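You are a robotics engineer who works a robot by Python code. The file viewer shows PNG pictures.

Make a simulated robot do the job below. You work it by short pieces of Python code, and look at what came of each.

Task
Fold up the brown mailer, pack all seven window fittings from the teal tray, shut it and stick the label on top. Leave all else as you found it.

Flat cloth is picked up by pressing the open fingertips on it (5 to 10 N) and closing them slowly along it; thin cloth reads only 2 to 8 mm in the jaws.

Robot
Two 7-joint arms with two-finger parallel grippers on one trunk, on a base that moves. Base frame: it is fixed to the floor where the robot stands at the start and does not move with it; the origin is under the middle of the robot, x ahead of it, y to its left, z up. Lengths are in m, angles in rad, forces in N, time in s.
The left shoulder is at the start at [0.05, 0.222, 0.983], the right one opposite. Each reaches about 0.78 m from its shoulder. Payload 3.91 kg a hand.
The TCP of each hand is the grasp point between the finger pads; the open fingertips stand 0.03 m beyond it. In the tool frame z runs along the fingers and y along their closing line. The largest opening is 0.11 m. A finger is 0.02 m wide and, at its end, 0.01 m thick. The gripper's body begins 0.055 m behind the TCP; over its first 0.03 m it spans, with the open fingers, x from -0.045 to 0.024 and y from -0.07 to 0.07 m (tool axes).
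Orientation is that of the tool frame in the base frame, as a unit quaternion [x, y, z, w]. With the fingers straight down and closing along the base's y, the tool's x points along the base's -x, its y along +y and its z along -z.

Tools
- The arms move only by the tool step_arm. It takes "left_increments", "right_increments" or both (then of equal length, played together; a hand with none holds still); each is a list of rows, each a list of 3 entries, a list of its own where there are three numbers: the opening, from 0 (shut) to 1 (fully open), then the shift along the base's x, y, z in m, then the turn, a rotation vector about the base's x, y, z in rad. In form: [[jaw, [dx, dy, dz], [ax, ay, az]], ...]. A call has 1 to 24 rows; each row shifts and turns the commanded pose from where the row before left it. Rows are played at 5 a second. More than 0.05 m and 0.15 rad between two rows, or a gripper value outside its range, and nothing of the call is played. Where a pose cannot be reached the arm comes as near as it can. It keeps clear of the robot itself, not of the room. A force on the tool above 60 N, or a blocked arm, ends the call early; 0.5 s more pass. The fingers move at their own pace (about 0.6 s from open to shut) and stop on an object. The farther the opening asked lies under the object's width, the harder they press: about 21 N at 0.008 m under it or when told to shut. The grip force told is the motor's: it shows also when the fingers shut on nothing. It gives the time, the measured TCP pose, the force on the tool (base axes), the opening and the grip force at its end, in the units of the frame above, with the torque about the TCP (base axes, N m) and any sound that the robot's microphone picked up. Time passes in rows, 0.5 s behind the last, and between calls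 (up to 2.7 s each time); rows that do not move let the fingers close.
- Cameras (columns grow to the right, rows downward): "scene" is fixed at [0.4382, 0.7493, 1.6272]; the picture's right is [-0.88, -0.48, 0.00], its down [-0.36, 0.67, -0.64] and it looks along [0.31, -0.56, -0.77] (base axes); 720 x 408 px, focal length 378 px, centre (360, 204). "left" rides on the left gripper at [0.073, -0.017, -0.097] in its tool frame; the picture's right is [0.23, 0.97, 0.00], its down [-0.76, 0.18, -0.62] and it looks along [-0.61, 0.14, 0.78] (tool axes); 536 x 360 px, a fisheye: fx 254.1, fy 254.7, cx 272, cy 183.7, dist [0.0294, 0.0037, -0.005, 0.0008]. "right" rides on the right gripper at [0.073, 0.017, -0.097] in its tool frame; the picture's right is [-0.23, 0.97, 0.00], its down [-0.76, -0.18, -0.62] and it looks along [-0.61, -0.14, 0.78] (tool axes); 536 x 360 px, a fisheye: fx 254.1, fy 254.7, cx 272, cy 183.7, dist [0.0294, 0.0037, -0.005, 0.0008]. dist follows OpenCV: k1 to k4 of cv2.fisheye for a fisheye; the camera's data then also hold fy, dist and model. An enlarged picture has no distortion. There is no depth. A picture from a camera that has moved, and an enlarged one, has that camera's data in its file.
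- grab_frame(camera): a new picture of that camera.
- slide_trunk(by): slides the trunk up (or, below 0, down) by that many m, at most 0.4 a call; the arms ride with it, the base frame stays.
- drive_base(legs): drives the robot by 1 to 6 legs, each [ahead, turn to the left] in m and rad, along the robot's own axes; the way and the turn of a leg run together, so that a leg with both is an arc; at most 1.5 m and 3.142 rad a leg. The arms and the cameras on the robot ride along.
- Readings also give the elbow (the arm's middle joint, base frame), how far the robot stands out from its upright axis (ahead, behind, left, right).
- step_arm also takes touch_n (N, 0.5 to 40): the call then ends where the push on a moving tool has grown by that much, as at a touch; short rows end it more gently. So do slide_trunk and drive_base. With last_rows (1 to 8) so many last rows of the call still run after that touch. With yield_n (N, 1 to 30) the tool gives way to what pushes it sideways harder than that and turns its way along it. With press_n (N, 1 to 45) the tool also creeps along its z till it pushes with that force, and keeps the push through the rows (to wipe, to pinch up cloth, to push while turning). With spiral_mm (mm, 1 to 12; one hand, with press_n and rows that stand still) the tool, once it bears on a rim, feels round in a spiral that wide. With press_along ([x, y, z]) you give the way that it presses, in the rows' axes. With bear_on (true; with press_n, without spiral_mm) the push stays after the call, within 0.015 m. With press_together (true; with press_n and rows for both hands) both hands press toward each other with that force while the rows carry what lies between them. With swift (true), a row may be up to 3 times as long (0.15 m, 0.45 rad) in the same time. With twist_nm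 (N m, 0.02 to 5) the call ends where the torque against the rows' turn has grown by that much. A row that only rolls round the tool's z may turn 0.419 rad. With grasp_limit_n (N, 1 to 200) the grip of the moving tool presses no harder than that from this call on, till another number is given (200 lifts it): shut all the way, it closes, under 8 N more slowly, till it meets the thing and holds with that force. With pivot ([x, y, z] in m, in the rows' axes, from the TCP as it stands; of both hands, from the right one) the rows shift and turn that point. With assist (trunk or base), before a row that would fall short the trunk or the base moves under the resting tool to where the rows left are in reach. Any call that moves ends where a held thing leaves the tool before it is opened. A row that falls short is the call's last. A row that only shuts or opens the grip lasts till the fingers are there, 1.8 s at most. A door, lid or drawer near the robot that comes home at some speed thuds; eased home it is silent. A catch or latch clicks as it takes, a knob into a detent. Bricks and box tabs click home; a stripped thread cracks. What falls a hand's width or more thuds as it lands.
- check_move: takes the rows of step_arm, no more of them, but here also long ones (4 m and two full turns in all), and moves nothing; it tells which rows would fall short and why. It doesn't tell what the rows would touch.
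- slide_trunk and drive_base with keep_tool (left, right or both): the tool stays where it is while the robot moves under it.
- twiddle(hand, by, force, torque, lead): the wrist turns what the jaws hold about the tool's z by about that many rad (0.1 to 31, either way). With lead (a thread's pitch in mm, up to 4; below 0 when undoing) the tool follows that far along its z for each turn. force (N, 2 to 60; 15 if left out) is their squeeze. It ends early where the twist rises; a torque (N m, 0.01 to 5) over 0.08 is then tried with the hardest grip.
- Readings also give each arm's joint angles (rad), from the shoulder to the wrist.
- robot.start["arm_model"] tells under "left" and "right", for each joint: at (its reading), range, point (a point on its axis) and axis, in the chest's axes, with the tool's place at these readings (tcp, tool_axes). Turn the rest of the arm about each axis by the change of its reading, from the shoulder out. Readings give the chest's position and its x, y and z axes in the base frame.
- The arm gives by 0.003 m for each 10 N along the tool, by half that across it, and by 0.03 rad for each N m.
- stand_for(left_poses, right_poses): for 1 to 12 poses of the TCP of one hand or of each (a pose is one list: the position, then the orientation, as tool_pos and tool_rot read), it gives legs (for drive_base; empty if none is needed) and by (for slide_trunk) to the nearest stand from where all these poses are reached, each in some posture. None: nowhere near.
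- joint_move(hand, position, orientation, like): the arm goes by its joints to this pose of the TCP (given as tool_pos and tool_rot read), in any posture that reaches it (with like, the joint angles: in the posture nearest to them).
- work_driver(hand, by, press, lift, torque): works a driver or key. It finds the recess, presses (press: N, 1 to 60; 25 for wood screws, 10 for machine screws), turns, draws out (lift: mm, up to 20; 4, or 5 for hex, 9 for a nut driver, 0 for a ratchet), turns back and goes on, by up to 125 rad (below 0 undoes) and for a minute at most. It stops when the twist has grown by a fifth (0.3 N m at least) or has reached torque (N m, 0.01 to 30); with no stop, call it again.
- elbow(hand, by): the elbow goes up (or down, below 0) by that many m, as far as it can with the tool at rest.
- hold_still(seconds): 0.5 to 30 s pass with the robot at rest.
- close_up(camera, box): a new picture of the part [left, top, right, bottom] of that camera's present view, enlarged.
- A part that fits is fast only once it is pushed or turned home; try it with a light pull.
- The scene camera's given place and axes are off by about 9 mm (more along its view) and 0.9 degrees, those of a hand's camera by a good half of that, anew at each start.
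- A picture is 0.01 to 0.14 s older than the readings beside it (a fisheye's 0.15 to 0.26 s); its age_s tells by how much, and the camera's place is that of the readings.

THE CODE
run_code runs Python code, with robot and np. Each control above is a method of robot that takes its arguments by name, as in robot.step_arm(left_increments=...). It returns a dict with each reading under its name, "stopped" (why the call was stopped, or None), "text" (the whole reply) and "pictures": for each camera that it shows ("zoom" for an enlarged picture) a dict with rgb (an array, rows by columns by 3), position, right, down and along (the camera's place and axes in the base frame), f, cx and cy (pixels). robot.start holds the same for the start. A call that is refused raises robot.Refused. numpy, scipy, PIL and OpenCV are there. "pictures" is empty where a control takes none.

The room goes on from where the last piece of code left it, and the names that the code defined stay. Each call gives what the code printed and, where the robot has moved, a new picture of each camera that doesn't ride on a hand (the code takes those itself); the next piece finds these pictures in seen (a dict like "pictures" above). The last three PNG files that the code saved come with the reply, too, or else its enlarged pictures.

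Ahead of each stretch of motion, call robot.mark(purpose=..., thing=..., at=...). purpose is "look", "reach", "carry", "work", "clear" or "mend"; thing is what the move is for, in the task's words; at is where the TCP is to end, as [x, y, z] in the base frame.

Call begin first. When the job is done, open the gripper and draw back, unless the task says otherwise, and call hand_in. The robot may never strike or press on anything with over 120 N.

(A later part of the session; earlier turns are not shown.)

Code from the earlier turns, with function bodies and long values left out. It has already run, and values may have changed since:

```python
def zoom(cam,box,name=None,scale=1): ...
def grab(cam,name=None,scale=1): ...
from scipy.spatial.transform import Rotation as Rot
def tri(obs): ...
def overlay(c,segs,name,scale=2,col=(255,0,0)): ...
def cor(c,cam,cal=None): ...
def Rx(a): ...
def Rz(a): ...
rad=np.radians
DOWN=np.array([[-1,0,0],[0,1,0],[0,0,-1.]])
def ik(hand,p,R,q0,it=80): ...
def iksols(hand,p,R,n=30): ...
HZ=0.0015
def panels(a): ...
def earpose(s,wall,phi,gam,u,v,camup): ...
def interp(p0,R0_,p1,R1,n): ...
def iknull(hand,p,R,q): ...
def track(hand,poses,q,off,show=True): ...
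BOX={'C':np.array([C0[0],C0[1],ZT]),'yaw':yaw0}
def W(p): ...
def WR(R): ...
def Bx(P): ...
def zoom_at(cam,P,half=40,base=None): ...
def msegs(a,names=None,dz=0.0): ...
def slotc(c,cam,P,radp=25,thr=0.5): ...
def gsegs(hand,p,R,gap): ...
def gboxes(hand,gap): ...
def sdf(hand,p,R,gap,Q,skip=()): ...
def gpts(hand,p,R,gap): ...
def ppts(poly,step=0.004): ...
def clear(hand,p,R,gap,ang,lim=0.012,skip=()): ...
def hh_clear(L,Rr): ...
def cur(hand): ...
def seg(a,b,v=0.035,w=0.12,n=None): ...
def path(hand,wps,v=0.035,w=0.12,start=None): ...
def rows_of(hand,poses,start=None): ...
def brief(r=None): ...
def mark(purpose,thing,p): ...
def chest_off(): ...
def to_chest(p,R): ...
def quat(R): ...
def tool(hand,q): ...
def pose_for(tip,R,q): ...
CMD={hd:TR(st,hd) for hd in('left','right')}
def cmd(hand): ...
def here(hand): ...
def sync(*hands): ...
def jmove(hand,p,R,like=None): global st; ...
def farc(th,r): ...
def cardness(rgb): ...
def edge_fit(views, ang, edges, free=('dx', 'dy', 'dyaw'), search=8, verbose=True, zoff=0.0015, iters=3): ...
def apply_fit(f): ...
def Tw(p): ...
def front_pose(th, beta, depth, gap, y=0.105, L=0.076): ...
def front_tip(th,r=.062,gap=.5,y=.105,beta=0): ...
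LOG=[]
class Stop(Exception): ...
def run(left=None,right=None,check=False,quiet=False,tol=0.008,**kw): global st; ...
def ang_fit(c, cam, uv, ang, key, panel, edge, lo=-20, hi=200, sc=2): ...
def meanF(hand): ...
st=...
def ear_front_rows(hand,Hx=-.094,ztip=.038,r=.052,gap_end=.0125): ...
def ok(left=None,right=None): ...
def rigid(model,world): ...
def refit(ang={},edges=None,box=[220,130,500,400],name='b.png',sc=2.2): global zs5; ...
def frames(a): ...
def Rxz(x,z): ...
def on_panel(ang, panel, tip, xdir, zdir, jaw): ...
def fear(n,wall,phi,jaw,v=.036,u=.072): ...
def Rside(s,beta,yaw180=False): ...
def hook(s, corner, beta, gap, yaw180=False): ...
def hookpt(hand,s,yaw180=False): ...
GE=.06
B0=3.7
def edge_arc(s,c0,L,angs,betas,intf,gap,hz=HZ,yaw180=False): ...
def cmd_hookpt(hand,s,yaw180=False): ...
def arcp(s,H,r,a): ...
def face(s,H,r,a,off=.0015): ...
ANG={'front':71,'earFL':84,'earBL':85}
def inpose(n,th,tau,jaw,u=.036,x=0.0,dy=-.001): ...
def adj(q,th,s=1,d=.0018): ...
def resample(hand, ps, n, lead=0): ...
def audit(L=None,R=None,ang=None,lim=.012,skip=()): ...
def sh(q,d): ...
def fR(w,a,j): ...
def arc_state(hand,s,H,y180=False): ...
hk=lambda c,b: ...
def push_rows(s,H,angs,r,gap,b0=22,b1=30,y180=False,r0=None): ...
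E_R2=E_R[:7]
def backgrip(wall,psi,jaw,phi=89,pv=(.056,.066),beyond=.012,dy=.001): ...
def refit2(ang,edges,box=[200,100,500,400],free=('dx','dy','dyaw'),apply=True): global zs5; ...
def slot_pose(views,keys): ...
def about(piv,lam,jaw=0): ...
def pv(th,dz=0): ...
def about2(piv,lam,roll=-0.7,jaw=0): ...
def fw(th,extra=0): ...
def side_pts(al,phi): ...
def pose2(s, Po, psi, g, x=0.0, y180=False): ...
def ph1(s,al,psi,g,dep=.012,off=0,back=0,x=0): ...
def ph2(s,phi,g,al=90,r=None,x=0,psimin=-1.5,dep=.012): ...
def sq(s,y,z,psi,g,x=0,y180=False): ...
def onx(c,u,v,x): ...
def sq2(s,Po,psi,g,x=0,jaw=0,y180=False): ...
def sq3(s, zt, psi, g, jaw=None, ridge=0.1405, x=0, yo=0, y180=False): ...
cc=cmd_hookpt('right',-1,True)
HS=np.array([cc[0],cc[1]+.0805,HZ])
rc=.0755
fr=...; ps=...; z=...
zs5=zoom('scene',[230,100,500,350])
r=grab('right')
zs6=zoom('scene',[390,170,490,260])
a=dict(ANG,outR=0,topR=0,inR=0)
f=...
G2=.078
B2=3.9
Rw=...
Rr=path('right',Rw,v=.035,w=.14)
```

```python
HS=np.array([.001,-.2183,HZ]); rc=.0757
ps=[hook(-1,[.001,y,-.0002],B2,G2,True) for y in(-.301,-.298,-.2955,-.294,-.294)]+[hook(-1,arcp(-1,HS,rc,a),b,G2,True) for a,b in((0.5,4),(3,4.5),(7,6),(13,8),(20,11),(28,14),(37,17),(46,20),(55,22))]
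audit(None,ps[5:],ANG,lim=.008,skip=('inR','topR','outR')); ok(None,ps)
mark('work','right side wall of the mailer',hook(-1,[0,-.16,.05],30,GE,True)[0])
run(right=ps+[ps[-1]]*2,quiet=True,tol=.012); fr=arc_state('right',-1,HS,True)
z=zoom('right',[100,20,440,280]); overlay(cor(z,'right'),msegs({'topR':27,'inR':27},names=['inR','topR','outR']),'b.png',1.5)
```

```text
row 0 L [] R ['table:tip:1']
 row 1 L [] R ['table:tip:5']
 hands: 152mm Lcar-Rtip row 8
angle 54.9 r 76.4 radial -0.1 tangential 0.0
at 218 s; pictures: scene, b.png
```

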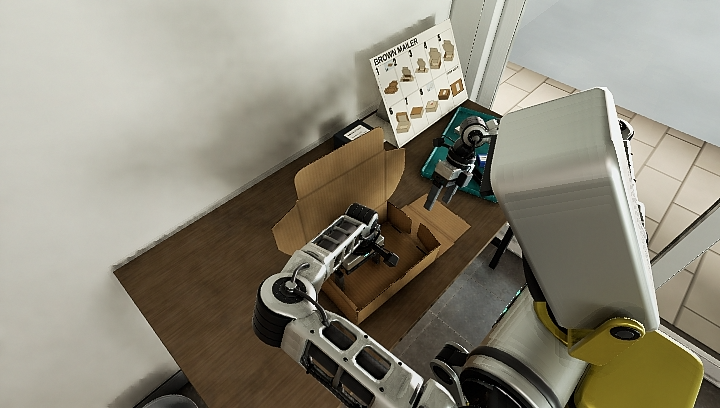

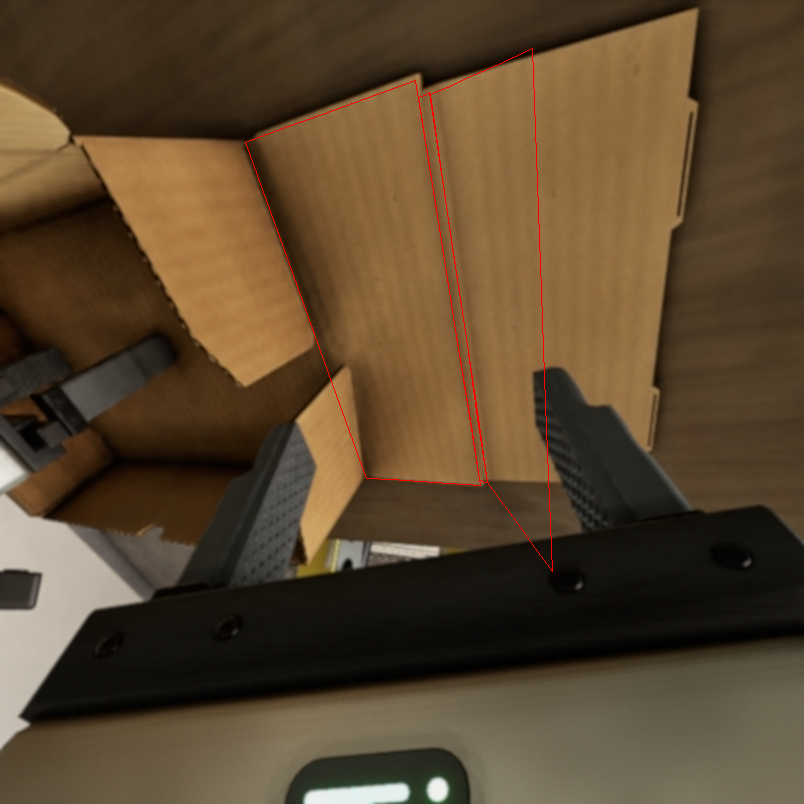

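```python
zs5=zoom('scene',[230,100,500,350]); r=grab('right'); zs6=zoom('scene',[390,170,490,260]); l=grab('left')
a=dict(ANG,outR=3,topR=-1,inR=-1)
for s_ in(9,5):
    f=edge_fit([(zs5,'scene'),(zs6,'scene'),(r,'right'),(z,'right')],a,E_R2+[('outR',0),('outR',2),('inR',1)],free=('dx','dy','dyaw','lid','topR','outR'),search=s_)
    apply_fit(f); a['topR']+=np.degrees(f['topR']); a['outR']+=np.degrees(f['outR'])
print(a)
overlay(cor(zs6,'scene'),msegs(a,['outR','topR','inR'],dz=.0015),'a.png',1.6); overlay(cor(z,'right'),msegs(a,['outR','topR','inR'],dz=.0015),'b.png',1.5)
zl=zoom('left',[0,0,110,130],'c.png',1.5); print(st['text'])
```

```text
{'dx': 1.47, 'dy': -2.08, 'dyaw': -0.07, 'lid': 0.23, 'topR': 1.8, 'outR': -3.12} n 313 med|r| 0.47
{'dx': 0.04, 'dy': -0.02, 'dyaw': -0.01, 'lid': 0.23, 'topR': -0.01, 'outR': -0.01} n 310 med|r| 0.46
{'front': 89, 'earFL': 90, 'earBL': 90, 'outL': 90, 'topL': 90, 'inL': 90, 'earFR': 76, 'earBR': 82, 'back': 88.5, 'lid': -5.6, 'outR': np.float64(-0.13154771321371111), 'topR': np.float64(0.7940690964169909), 'inR': -1}
time_s: 217.8
left_tool_pos: [0.6625, 0.3021, 0.813]
left_tool_rot: [0.169, 0.986, 0.0, -0.001]
left_ft_force: [-4.7, 6.2, 30.7]
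left_mean force: [-4.88, 6.26, 31.15]
left_still pressing with: 30
left_wrist_torque: [0.12, 0.15, 0.01]
left_finger_gap: 0.1091
left_grasp_force: 0.1
left_joint angles: [1.651, 0.204, -1.946, 1.541, -1.471, 1.216, -1.911]
left_elbow: [0.6451, 0.5706, 1.1002]
right_tool_pos: [0.5612, 0.0421, 0.8865]
right_tool_rot: [0.968, -0.165, 0.032, -0.188]
right_ft_force: [-0.2, 0.6, 0.0]
right_mean force: [-0.14, 0.07, -0.11]
right_wrist_torque: [0.02, 0.01, 0.0]
right_finger_gap: 0.0782
right_grasp_force: 0.0
right_joint angles: [1.623, 1.258, -1.707, 1.916, -1.285, 1.237, 0.667]
right_elbow: [0.265, -0.1185, 1.082]
right joints allow a turn about the tool's z of: [2.269, -3.665]
trunk travel left (down, up): [-0.323, 0.159]
robot x, y, heading: [0.2449, 0.4067, -0.264]
stands out: [0.499, 0.293, 0.329, 0.563]
chest position: [0.2414, 0.4084, 1.0839]
chest axes: [[0.9646, -0.2636, 0.0027], [0.2636, 0.9646, -0.0004], [-0.0025, 0.0011, 1.0]]
at 218 s; pictures: a.png, b.png, c.png
```

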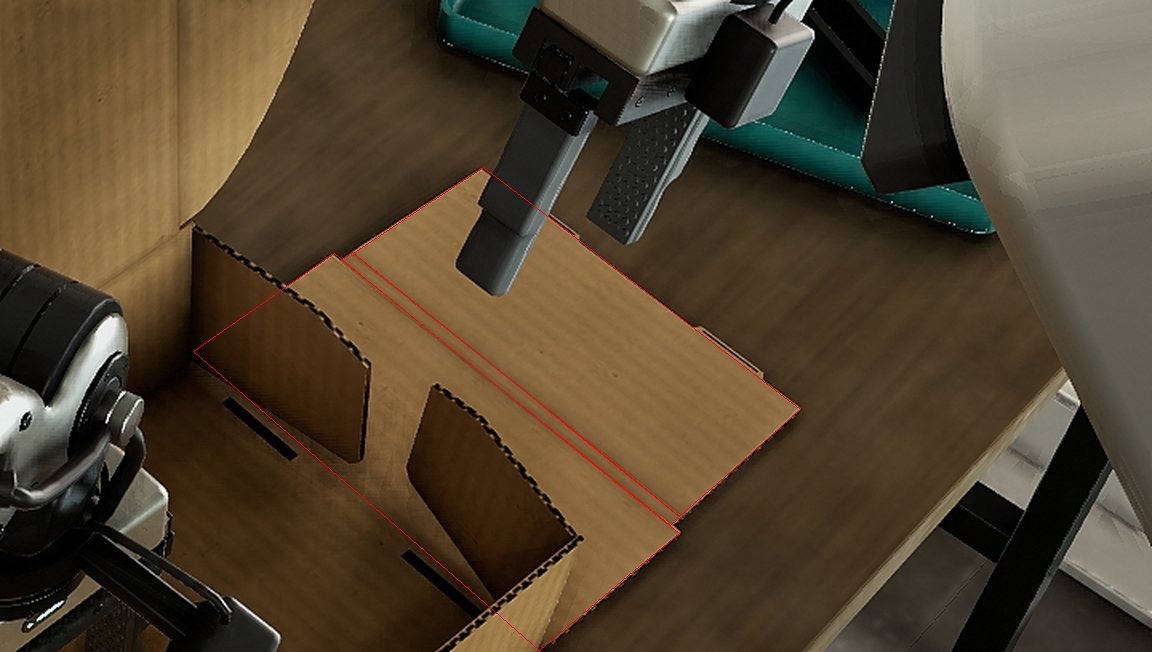

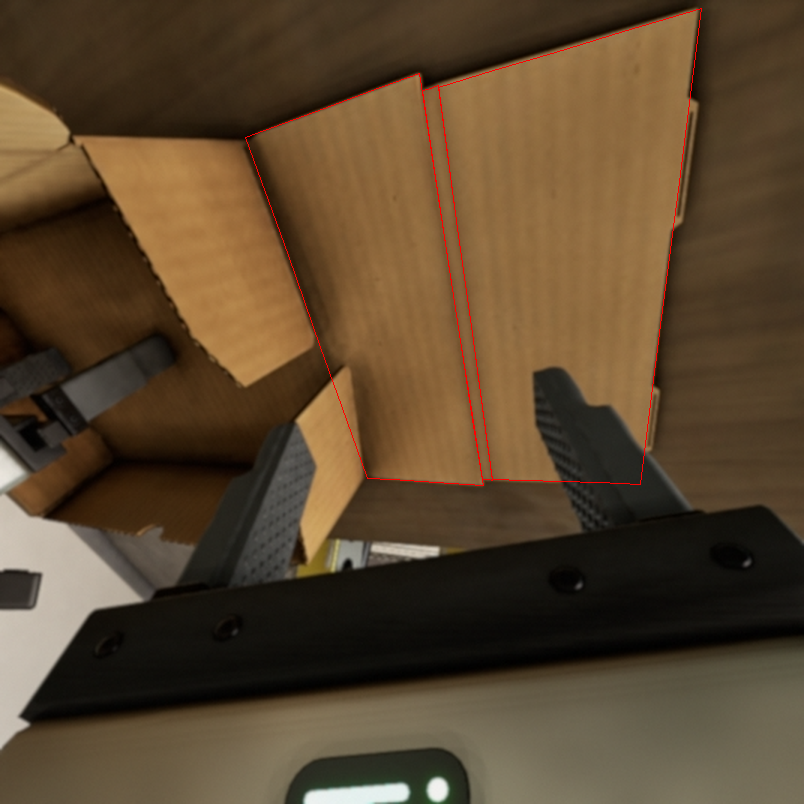

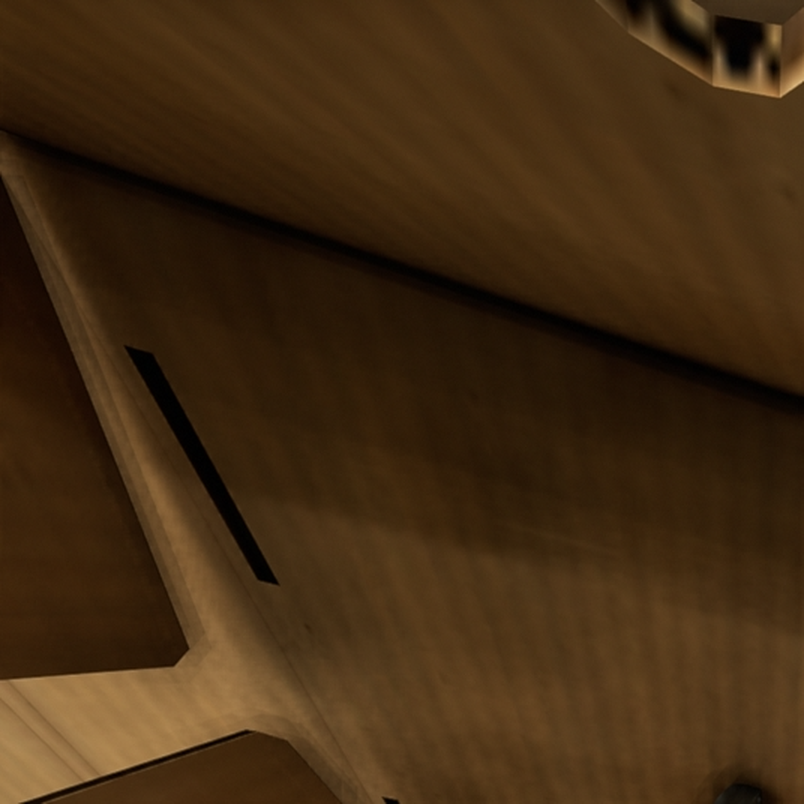

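```python
import re,ast
def parse(t):
    o={}
    for x in t.split('\n'):
        if ': ' in x:
            k,v=x.split(': ',1)
            try:o[k]=ast.literal_eval(v)
            except Exception:o[k]=v
    return o
for i,(a_,k_,t_) in enumerate(LOG):
    o=parse(t_); t=o.get('time_s',0)
    if 108<t<125 or 205<t:
        hd='left' if 'left_increments' in a_ else 'right'
        R=Rot.from_quat(o[hd+'_tool_rot']).as_matrix(); p=np.array(o[hd+'_tool_pos']); g=o[hd+'_finger_gap']
        h=p+R@[0,g/2,.03]; Y=Rz(-BOX['yaw']); F=Y@np.array(o.get(hd+'_mean force',o[hd+'_ft_force']))
        print(t,hd,len(a_[hd+'_increments']),k_,'hook',np.round(Bx(h)*1000,1),'b',round(np.degrees(np.arccos(-R[2,2])),1),'gap',g,'F',np.round(F,1))
```

```text
109.0 left 4 {'touch_n': 2.2} hook [-16.1 297.9   0.8] b 3.7 gap 0.0602 F [0.3 0.5 2.1]
110.9 left 7 {'touch_n': 3.5} hook [-15.6 291.4   0.6] b 3.4 gap 0.0608 F [1.4 1.6 1.7]
112.8 left 9 {} hook [-16.7 290.3  14. ] b 3.4 gap 0.063 F [-0.4  9.5  0.6]
113.9 left 5 {} hook [-16.7 283.3  34.7] b 7.3 gap 0.0626 F [-1.8  9.3  2.3]
115.3 left 6 {} hook [-13.9 254.5  63.9] b 19.1 gap 0.0612 F [-0.2  2.8  0.7]
116.6 left 6 {} hook [-12.8 200.5  70.2] b 28.8 gap 0.0609 F [-0.8  2.4  0.8]
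117.9 left 6 {} hook [ -8.7 158.7  42.9] b 30.0 gap 0.0606 F [0.2 2.9 0.7]
119.6 left 8 {} hook [-16.  251.1  58.7] b 22.5 gap 0.0607 F [-0.3  0.5 -0.3]
122.7 left 6 {'grasp_limit_n': 14} hook [-14.8 224.4  38.8] b 16.1 gap 0.0026 F [ 0.8 -3.3 -0.1]
124.4 left 8 {} hook [-13.8 185.1 100.3] b 4.5 gap 0.0026 F [ 1.1 -2.9 -6. ]
205.3 right 13 {} hook [  -0.9 -306.2    5.1] b 4.3 gap 0.0604 F [-0.3  0.4  0.2]
206.5 right 4 {'touch_n': 2.2} hook [   1.9 -306.     1.2] b 4.3 gap 0.0604 F [-0.   0.1  0.2]
208.6 right 8 {'touch_n': 3.5} hook [  -0.3 -297.9    1.7] b 4.2 gap 0.0611 F [-1.7 -3.  -0.3]
210.7 right 10 {} hook [  -0.7 -295.8   20.1] b 4.4 gap 0.0622 F [-0.9 -9.3  1.5]
212.4 right 8 {} hook [   0.9 -261.7   64. ] b 19.0 gap 0.0604 F [0.1 0.6 0.2]
214.1 right 8 {} hook [   1.8 -304.     0.8] b 3.8 gap 0.078 F [0.2 1.3 4.5]
217.8 right 16 {} hook [   0.3 -260.1   64. ] b 22.0 gap 0.0782 F [-0.2  0.  -0.1]
at 218 s; pictures: none, as the robot has not moved
```

```python
cs=cor(zs6,'scene'); cz=cor(z,'right'); cl_=cor(zl,'left')
pts={'BR bottom tip':((361/1.6,459/1.6),(345/1.5,366/1.5),(188/1.5,650/1.5)),'FR bottom tip':((408/1.6,470/1.6),None,None)}
z7=zoom('right',[120,30,260,190],'b.png',1.8); z8=zoom('scene',[405,195,465,255],'a.png',1.6); zl2=zoom('left',[0,50,80,150],'c.png',1.6)
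```

```text
at 218 s; pictures: b.png, a.png, c.png
```

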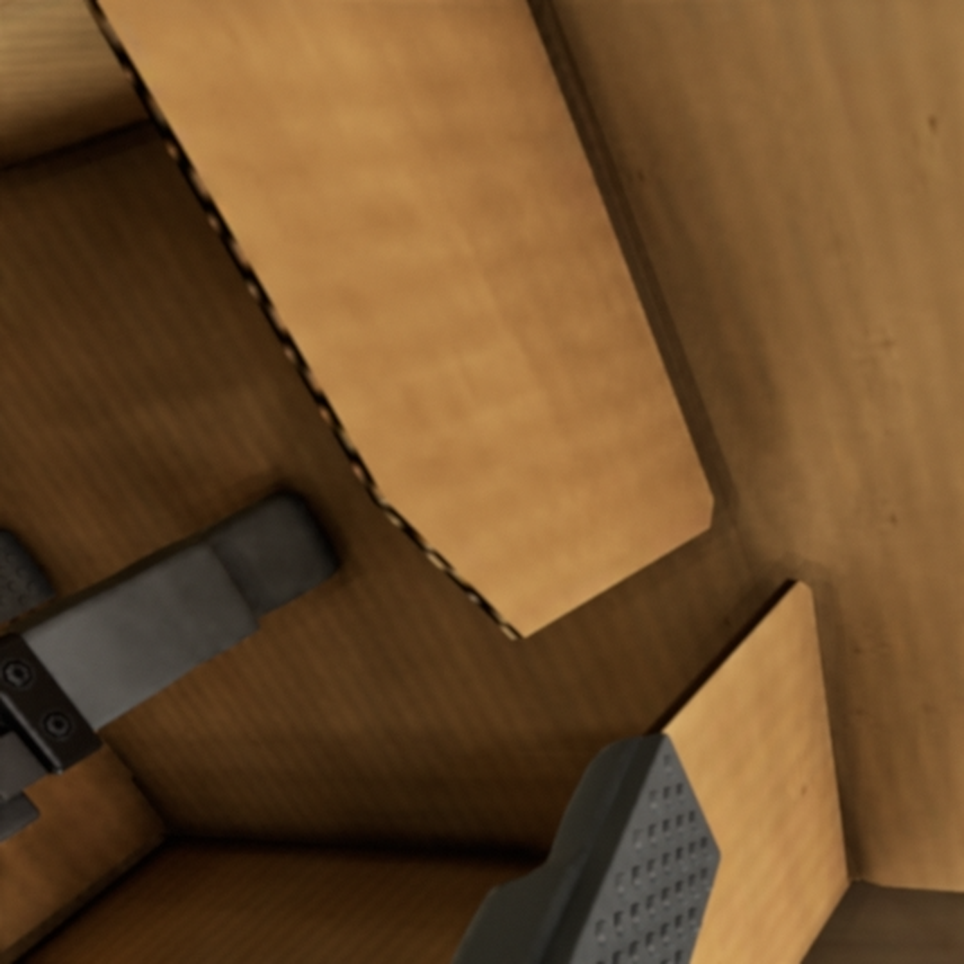

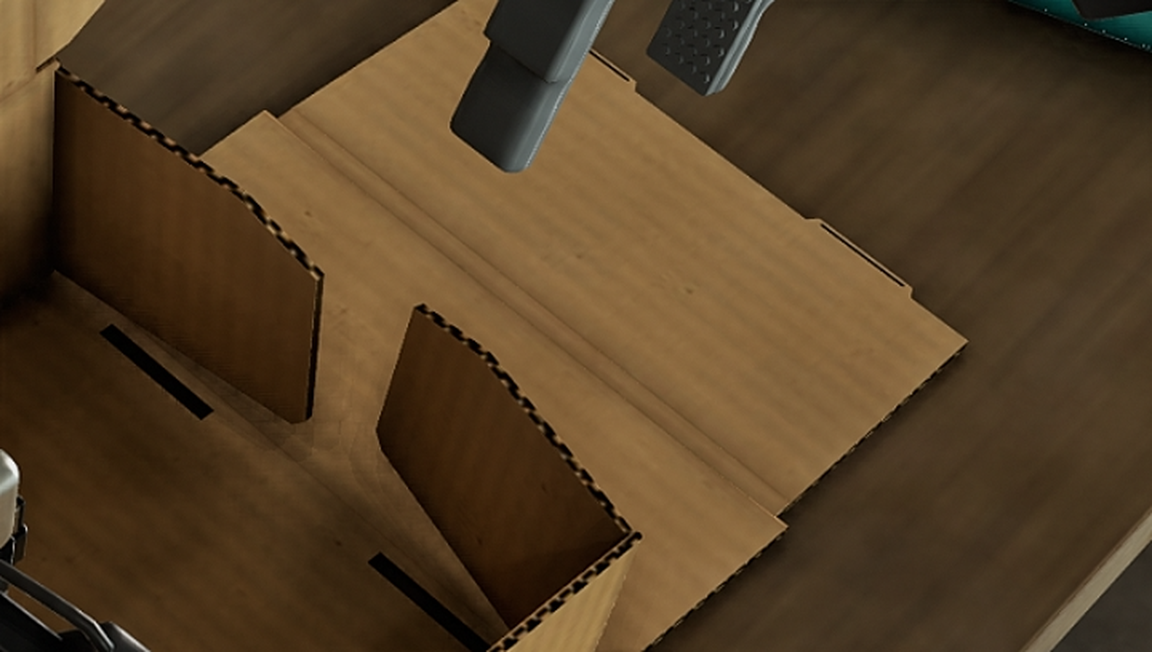

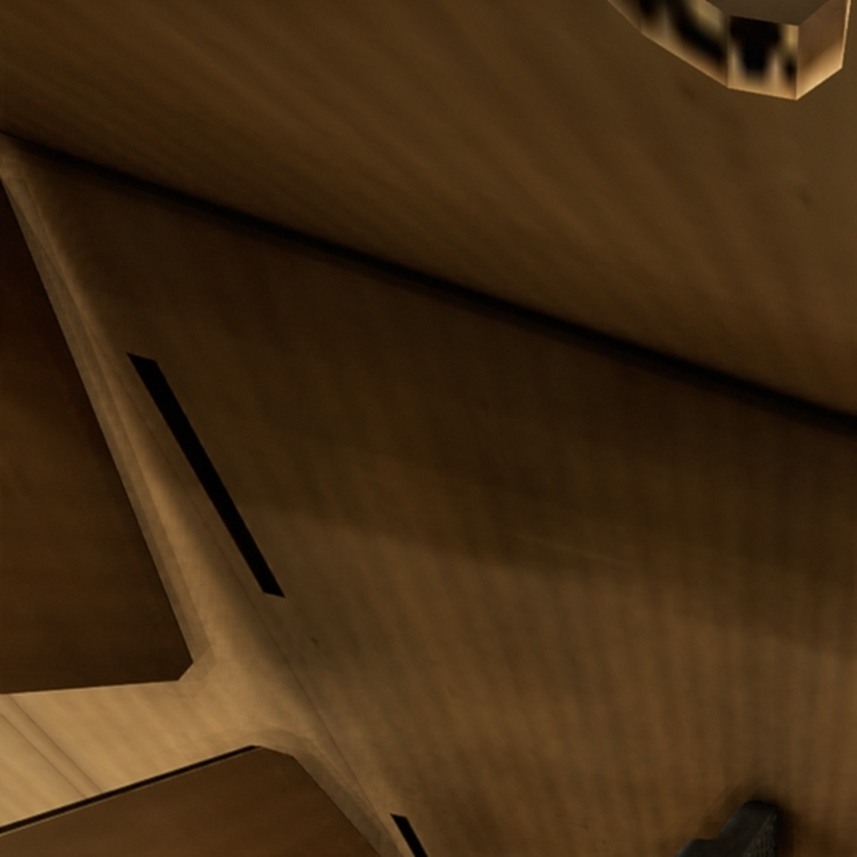

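```python
c7=cor(z7,'right'); c8=cor(z8,'scene'); c9=cor(zl2,'left')
for n,obs in {'FR low':[(c7,713/1.8,497/1.8),(c9,192/1.6,662/1.6),(c8,382/1.6,452/1.6)],'FR chamfer':[(c7,711/1.8,526/1.8),(c9,178/1.6,680/1.6),(c8,376/1.6,432/1.6)],'BR low':[(c7,811/1.8,590/1.8),(c9,295/1.6,757/1.6),(c8,292/1.6,423/1.6)],'FR top':[(c7,522/1.8,637/1.8),(c8,418/1.6,305/1.6)]}.items():
    P,e=tri(obs); print(n,np.round(Bx(P)*1000,1),np.round(np.array(e)*1000,1))
```

```text
FR low [  -4.  -147.9    9.3] [14.7  6.   8.9]
FR chamfer [  -3.2 -148.    14.9] [10.3  3.8  7. ]
BR low [   3.8 -146.6    7.9] [17.2  9.8  7.4]
FR top [   0.2 -149.4   68.4] [12.4 12.4]
at 218 s; pictures: none, as the robot has not moved
```

```python
for n,obs in {'FR low':[(c7,811/1.8,590/1.8),(c9,192/1.6,662/1.6),(c8,382/1.6,452/1.6)],'FR chamfer':[(c7,800/1.8,580/1.8),(c9,178/1.6,680/1.6),(c8,376/1.6,432/1.6)],'BR low':[(c7,713/1.8,497/1.8),(c9,295/1.6,757/1.6),(c8,292/1.6,423/1.6)],'BR chamfer':[(c7,711/1.8,526/1.8),(c9,258/1.6,746/1.6),(c8,308/1.6,420/1.6)],'BR top':[(c7,522/1.8,637/1.8),(c8,322/1.6,275/1.6)]}.items():
    P,e=tri(obs); print(n,np.round(Bx(P)*1000,1),np.round(np.array(e)*1000,1))
```

```text
FR low [ -10.2 -153.9    6.7] [1.5 1.9 0.6]
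FR chamfer [  -6.5 -154.8   10.6] [1.4 1.9 0.6]
BR low [  10.  -140.9    9.2] [1.  1.9 1.2]
BR chamfer [   6.  -141.9   14. ] [0.8 1.6 1. ]
BR top [  10.4 -143.    68.6] [0.4 0.4]
at 218 s; pictures: none, as the robot has not moved
```

```python
ANG.update(earBR=86,earFR=77,back=87.5,lid=-4.5,outR=0,topR=0,inR=0)
o=[parse(t_) for a_,k_,t_ in LOG if parse(t_).get('time_s')==198.8][0]; print(Bx(o['left_tool_pos'])*1000)
YL=Bx(o['left_tool_pos'])[1]
def wedge(T,psi,g=0,x=0,s=-1,y180=True):
    # T: pad-side tip corner of the upper (inner) finger in (|y|,z)
    ey=np.array([np.cos(rad(psi)),-np.sin(rad(psi))]); return pose2(s,np.array(T)+g*ey,psi,g,x,y180)
sync('left'); CMDsave=dict(CMD); CMD['left']=(CMD['left'][0]-[0,0,.014],CMD['left'][1])
Lw=[([.008,.044,.060],DOWN,1),([.007,.048,.098],DOWN,.9),([.005,.066,.124],DOWN,.7),([.002,.100,.130],DOWN,.5),([0,YL-.006,.124],DOWN,.036/.11),([0,YL,.102],DOWN,.036/.11),([0,YL,.070],DOWN,.036/.11),([0,YL,.048],DOWN,.030/.11)]
L=path('left',Lw,v=.045)
WAIT=wedge([.318,.010],35)
Rw=[wedge([.275,.068],28,.040),wedge([.305,.040],33,.010),WAIT]
Rr=resample('right',path('right',Rw,v=.03),len(L))
audit(L,Rr,ANG,lim=.010,skip=('floor',)); ok(L,Rr)
TRAYB=np.array([Bx(Tw([x/1e3,y/1e3,0])) for x,y in((80,-371),(-149,-449),(-33,-828),(197,-750))])
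def over_tray(hand,P,marg=.005):
    G,N=gpts(hand,P[0],P[1],P[2]*.11); ins=np.ones(len(G),bool)
    for i in range(4):
        a_,b_=TRAYB[i,:2],TRAYB[(i+1)%4,:2]; e=(b_-a_)/np.linalg.norm(b_-a_); ins&=(e[0]*(G[:,1]-a_[1])-e[1]*(G[:,0]-a_[0]))>-marg
    if not ins.any(): return None
    i=np.where(ins)[0][G[ins,2].argmin()]; return N[i],np.round(G[i]*1000)
print(over_tray('right',WAIT)); r=grab('right','a.png',2)
```

```text
[ -4.5954 136.1707  39.2   ]
 row 7 L ['topL:fing:9', 'inL:tip:9'] R ['table:tip:4']
 hands: 170mm Lcar-Rtip row 0
('rail', array([  12., -414.,   46.]))
at 218 s; pictures: scene, a.png
```

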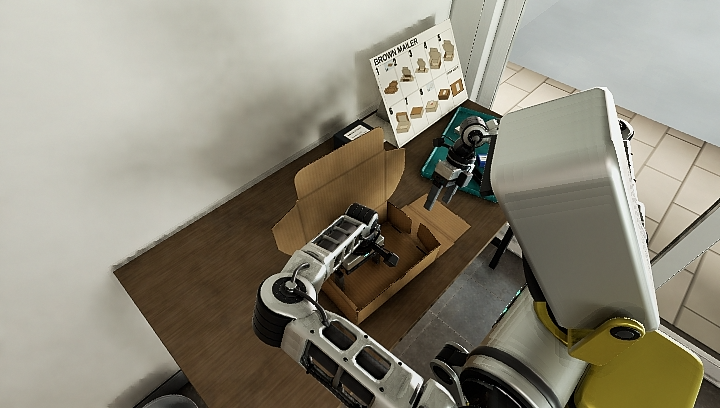

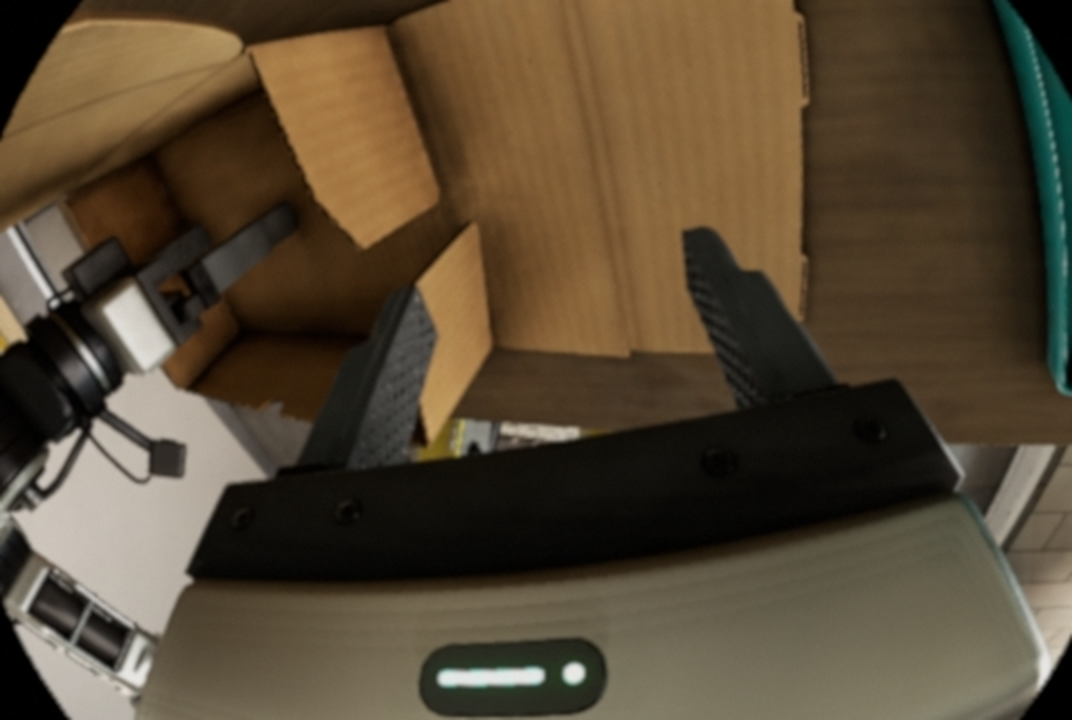

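```python
WAIT=wedge([.318,.024],35)
Rw=[wedge([.275,.070],28,.040),wedge([.305,.048],33,.010),WAIT]
Rr=resample('right',path('right',Rw,v=.03),len(L))
mark('mend','left wall of the mailer, to tilt the box',L[-1][0])
run(left=L,right=Rr,tol=.02); sync('left')
p,R=cur('left'); print(p*1000)
L=[(np.array([0,YL,.047]),DOWN,j) for j in(.016/.11,0,0)]
run(left=L)
```

```text
t 220.5 stopped: None | base [-421.    0.] chest z 1.0822
  left [  0.2 137.1  47.2] z [ 0.    -0.002 -1.   ] y [-0.007  1.    -0.002] F [-0.4  0.6  0.9] T [-0.02 -0.01 -0.01] gap 0.0301 0.0
  right [   0.8 -335.7   47.5] z [-0.003  0.574 -0.818] y [ 0.004 -0.818 -0.575] F [-0.7 -0.5 -0.1] T [ 0.   -0.03 -0.04] gap 0.0 15.3
   > left joints allow a turn about the tool's z of: [0.873, -5.236]
   > right joints allow a turn about the tool's z of: [2.967, -2.967]
[  0.1571 137.1417  47.2   ]
t 221.4 stopped: None | base [-421.    0.] chest z 1.0822
  left [  0.1 135.9  47.4] z [ 0.001 -0.004 -1.   ] y [ 0.001  1.    -0.004] F [ 0.5  0.6 -0.7] T [-0.03 -0.04  0.02] gap 0.0091 21.5
  right [   1.1 -335.8   47.5] z [-0.002  0.571 -0.821] y [ 0.002 -0.821 -0.571] F [ 0.   1.2 -0.3] T [ 0.02  0.02 -0.01] gap 0.0 15.9
   > left_mean force: [-0.02, 0.11, -0.44]
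   > right_mean force: [-0.53, 0.67, 0.02]
   > left joints allow a turn about the tool's z of: [0.873, -5.236]
at 221 s; pictures: scene
```

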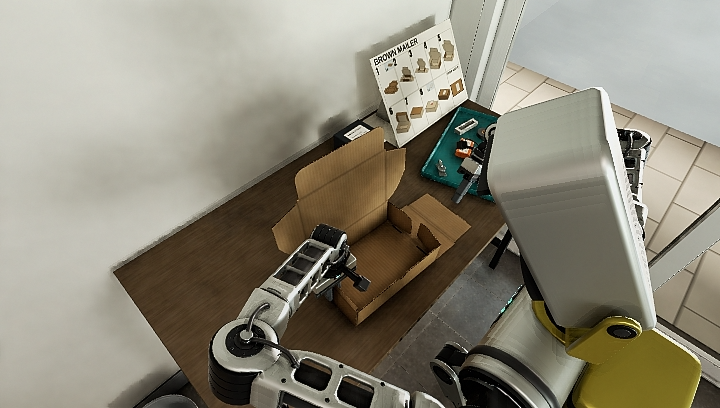

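```python
PL0=(np.array([0,YL,.047]),DOWN); PIV=np.array([0,YL+.0045,0])
def tiltL(th,dz=0): 
    R=Rx(-rad(th)); return (PIV+R@(PL0[0]-PIV)+[0,0,dz],R@DOWN,0)
L=[tiltL(t,-.001) for t in(1.5,4,7,9,9)]
ok(L); mark('mend','brown mailer, tilted to free its right flap',L[-1][0])
run(left=L)
r=grab('right'); zs5=zoom('scene',[230,100,500,350])
def msegsT(a,th,names=None):
    R=Rx(-rad(th)); S=[]
    for n,poly in panels(a).items():
        if names and n not in names: continue
        Q=[W(PIV+R@(p-PIV)) for p in poly]; Q.append(Q[0]); S.append([Q[i]+(Q[i+1]-Q[i])*t for i in range(len(Q)-1) for t in (0,.25,.5,.75,1)])
    return S
overlay(cor(zs5,'scene'),msegsT(ANG,8),'a.png',2); overlay(cor(r,'right'),msegsT(ANG,8),'b.png',2)
```

```text
t 222.5 stopped: None | base [-421.    0.] chest z 1.0822
  left [  1.  143.1  47.8] z [ 0.001 -0.146 -0.989] y [ 0.006  0.989 -0.146] F [-1.5 -0.3  3. ] T [ 0.14 -0.12 -0.03] gap 0.0091 21.3
  right [   0.8 -335.7   47.5] z [-0.003  0.573 -0.82 ] y [ 0.004 -0.82  -0.573] F [ 0.3  1.3 -0.4] T [ 0.02 -0.    0.01] gap 0.0 15.5
   > left joints allow a turn about the tool's z of: [0.873, -5.236]
at 223 s; pictures: scene, a.png, b.png
```

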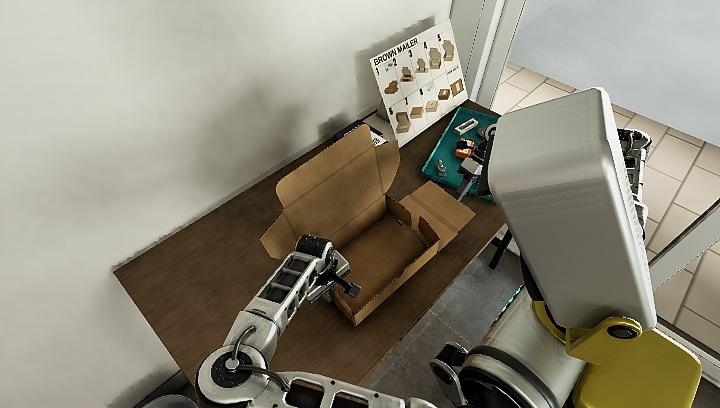

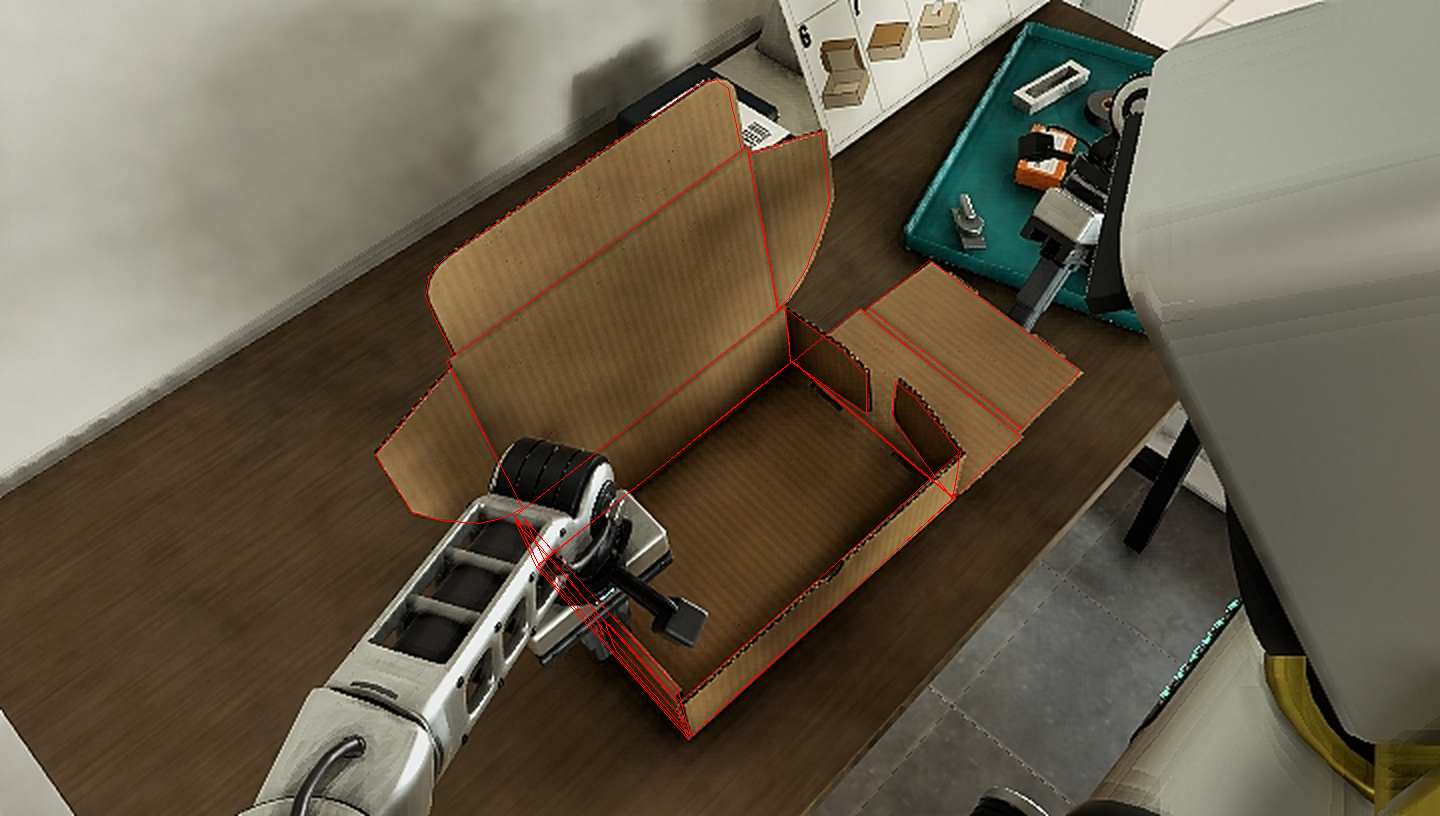

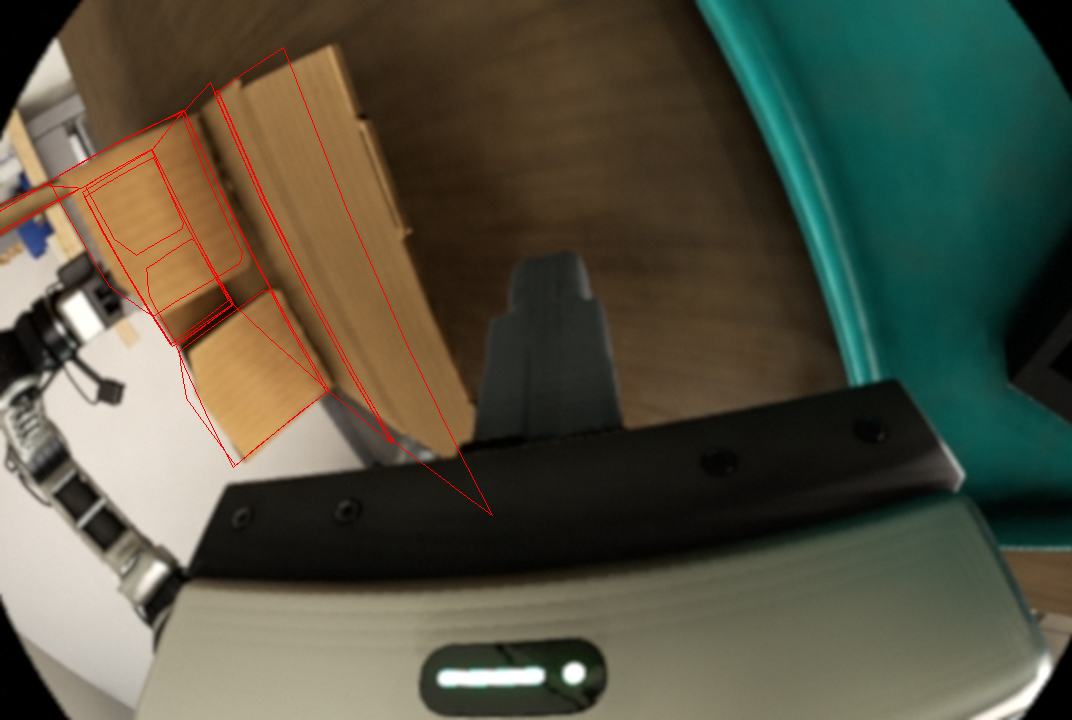

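```python
r=grab('right'); overlay(cor(r,'right'),msegsT(ANG,8,['inR','outR']),'b.png',2)
zr=zoom('right',[130,0,290,240],'c.png',1.6); zs6=zoom('scene',[410,160,500,240],'a.png',1.6)
```

```text
at 223 s; pictures: b.png, c.png, a.png
```

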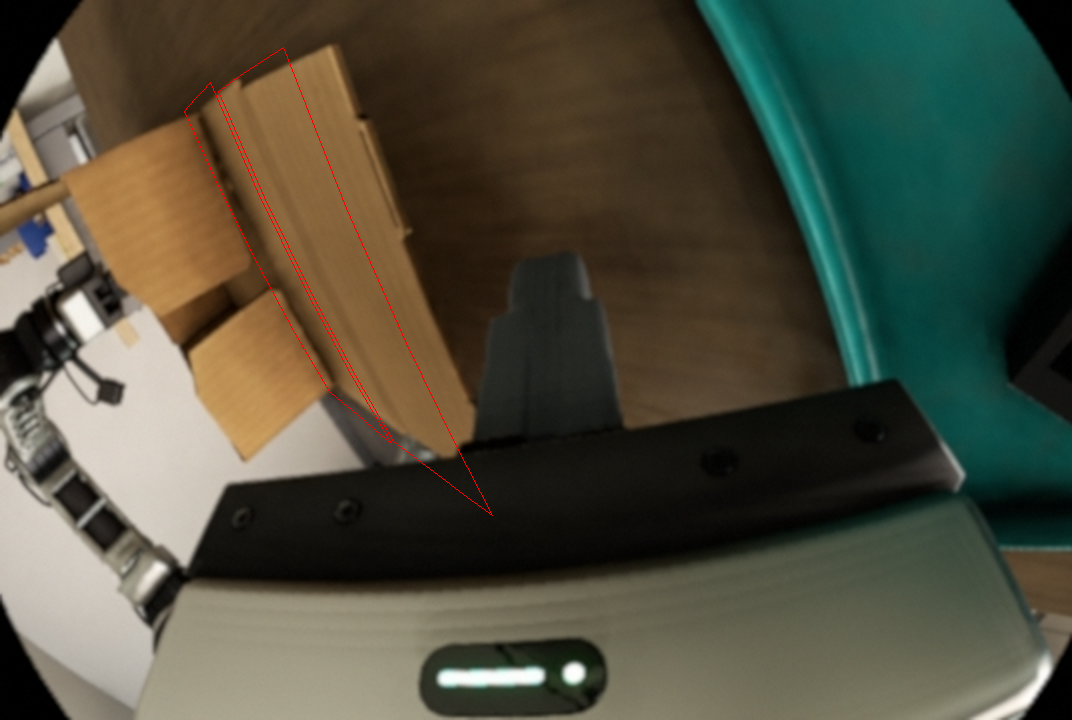

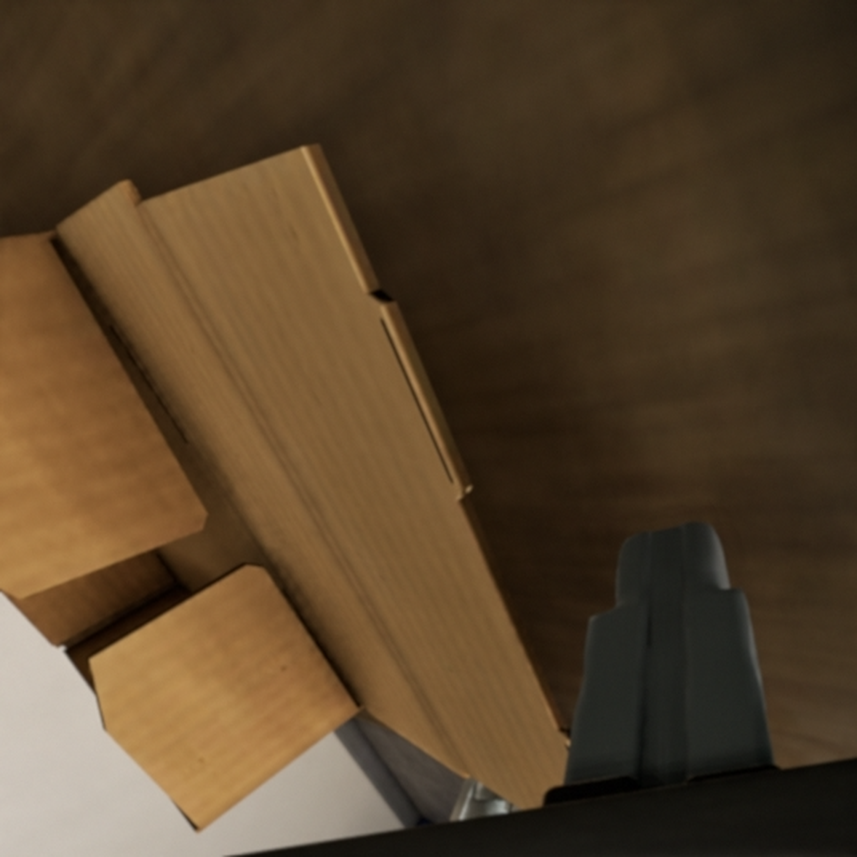

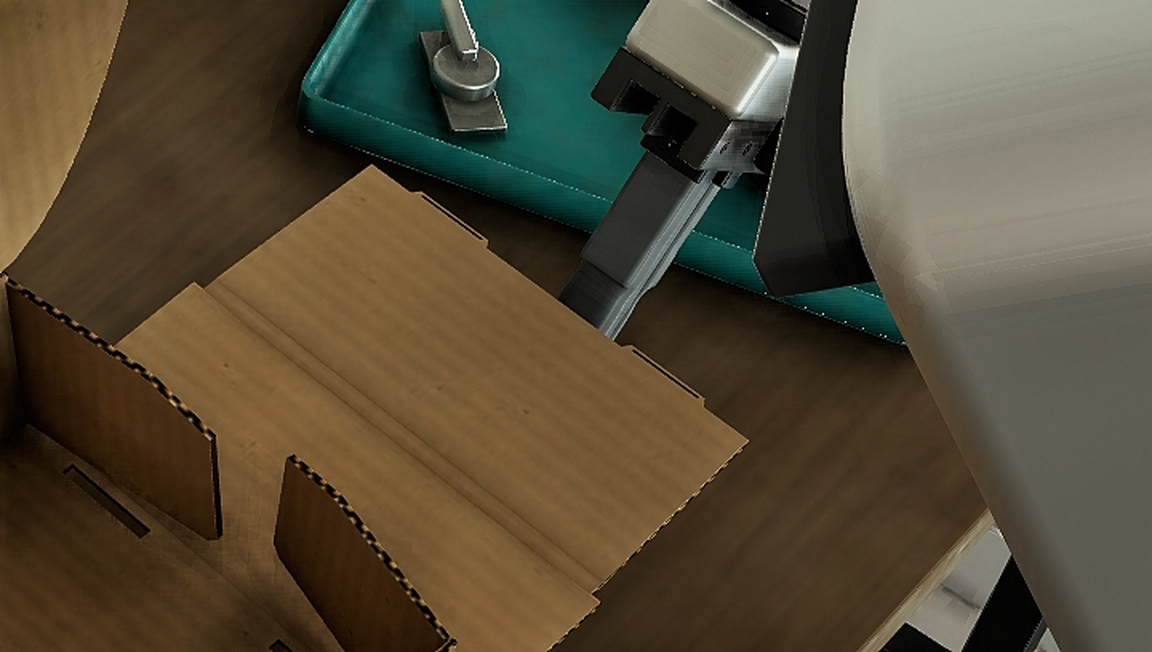

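```python
c7=cor(zr,'right'); c8=cor(zs6,'scene')
for n,obs in {'far corner':[(c7,301/1.6,146/1.6),(c8,371/1.6,164/1.6)],'tab inner':[(c7,457/1.6,498/1.6),(c8,488/1.6,246/1.6)],'shoulder':[(c7,124/1.6,181/1.6),(c8,195/1.6,283/1.6)]}.items():
    P,e=tri(obs); print(n,np.round(Bx(P)*1000,1),np.round(np.array(e)*1000,1))
def push1(al,tau,r,psi,g=0):
    # upper finger (back side) just touching the inner wall's outer face; its tip at r along the wall
    phi=al+tau; O,A,B,u,n=side_pts(al,phi); ey=u(-psi); ez=u(270-psi)
    prof=[np.zeros(2),-.009*ey,-.010*ey-.002*ez,-.015*ey-.019*ez,-.016*ey-.070*ez]
    # dense profile, keep the part that lies under the wall
    pts=np.vstack([np.linspace(prof[i],prof[i+1],15) for i in range(len(prof)-1)])
    rr=r+pts@u(phi); m=rr<=.076; d=(pts[m]@n(phi)).min()
    T=B+r*u(phi)+(.0015-d)*n(phi); return T
seq=[(14,14,.062,42),(22,18,.058,45),(31,20,.056,45),(41,22,.055,45),(51,22,.055,45),(61,23,.055,45),(71,24,.055,45),(80,26,.055,45),(86,32,.055,45),(88,42,.055,45),(88.5,53,.055,45),(89,65,.054,42)]
for q in seq: print(q,np.round(push1(*q)*1000,1))
```

```text
far corner [  82.1 -300.1   56.6] [2.8 2.8]
tab inner [  30.9 -302.3   56.6] [0.6 0.6]
shoulder [  89.3 -218.5   45.1] [2.6 2.6]
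(14, 14, 0.062, 42) [285.4  32.4]
(22, 18, 0.058, 45) [272.5  57.6]
(31, 20, 0.056, 45) [256.5  80.7]
(41, 22, 0.055, 45) [235.5 102.3]
(51, 22, 0.055, 45) [215.6 118. ]
(61, 23, 0.055, 45) [192.3 130.1]
(71, 24, 0.055, 45) [166.9 137.6]
(80, 26, 0.055, 45) [141.9 139.8]
(86, 32, 0.055, 45) [120.1 136.7]
(88, 42, 0.055, 45) [105.2 129.7]
(88.5, 53, 0.055, 45) [ 95.4 121.3]
(89, 65, 0.054, 42) [ 88.4 110.6]
at 223 s; pictures: none, as the robot has not moved
```

```python
Rr=[wedge([.305,.020],38),wedge([.292,.017],42),wedge([.283,.019],44),wedge([.281,.028],45),wedge([.278,.042],45)]+[wedge(push1(*q),45) for q in seq[1:4]]
Rr+=[Rr[-1]]*2
L=[tiltL(t,dz) for t,dz in((9,-.001),(9,-.001),(9,-.001),(6.5,-.001),(3.5,-.001),(1,-.002),(-.8,-.004),(-1.2,-.006),(-1.2,-.006),(-1.2,-.006))]
print([over_tray('right',P) for P in Rr[:4]]); ok(L,Rr)
mark('work','right side wall of the mailer',Rr[-1][0])
run(left=L,right=Rr,tol=.012)
r=grab('right'); zs5=zoom('scene',[230,100,500,350]); a=dict(ANG,outR=41,topR=11,inR=11,earFR=82)
overlay(cor(zs5,'scene'),msegs(a),'a.png',2); overlay(cor(r,'right'),msegs(a,['inR','outR','topR']),'b.png',2)
```

```text
[('rail', array([  -0., -403.,   51.])), ('rail', array([ -12., -392.,   41.])), ('rail', array([  12., -384.,   40.])), ('rail', array([  12., -382.,   47.]))]
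t 225.2 stopped: None | base [-421.    0.] chest z 1.0833
  left [  0.9 135.8  47. ] z [ 0.002  0.011 -1.   ] y [0.001 1.    0.011] F [-2.1  3.9 15.4] T [-0.37  0.13 -0.07] gap 0.0091 21.1
  right [  -1.4 -256.7  123.6] z [-0.003  0.707 -0.707] y [ 0.003 -0.707 -0.707] F [-1.  -1.6  0.8] T [-0.03  0.03 -0.01] gap 0.0 15.3
   > left_mean force: [-1.22, 4.76, 15.87]
   > right_mean force: [0.29, -1.16, -0.36]
   > left joints allow a turn about the tool's z of: [0.873, -5.061]
   > right joints allow a turn about the tool's z of: [2.793, -3.142]
at 225 s; pictures: scene, a.png, b.png
```

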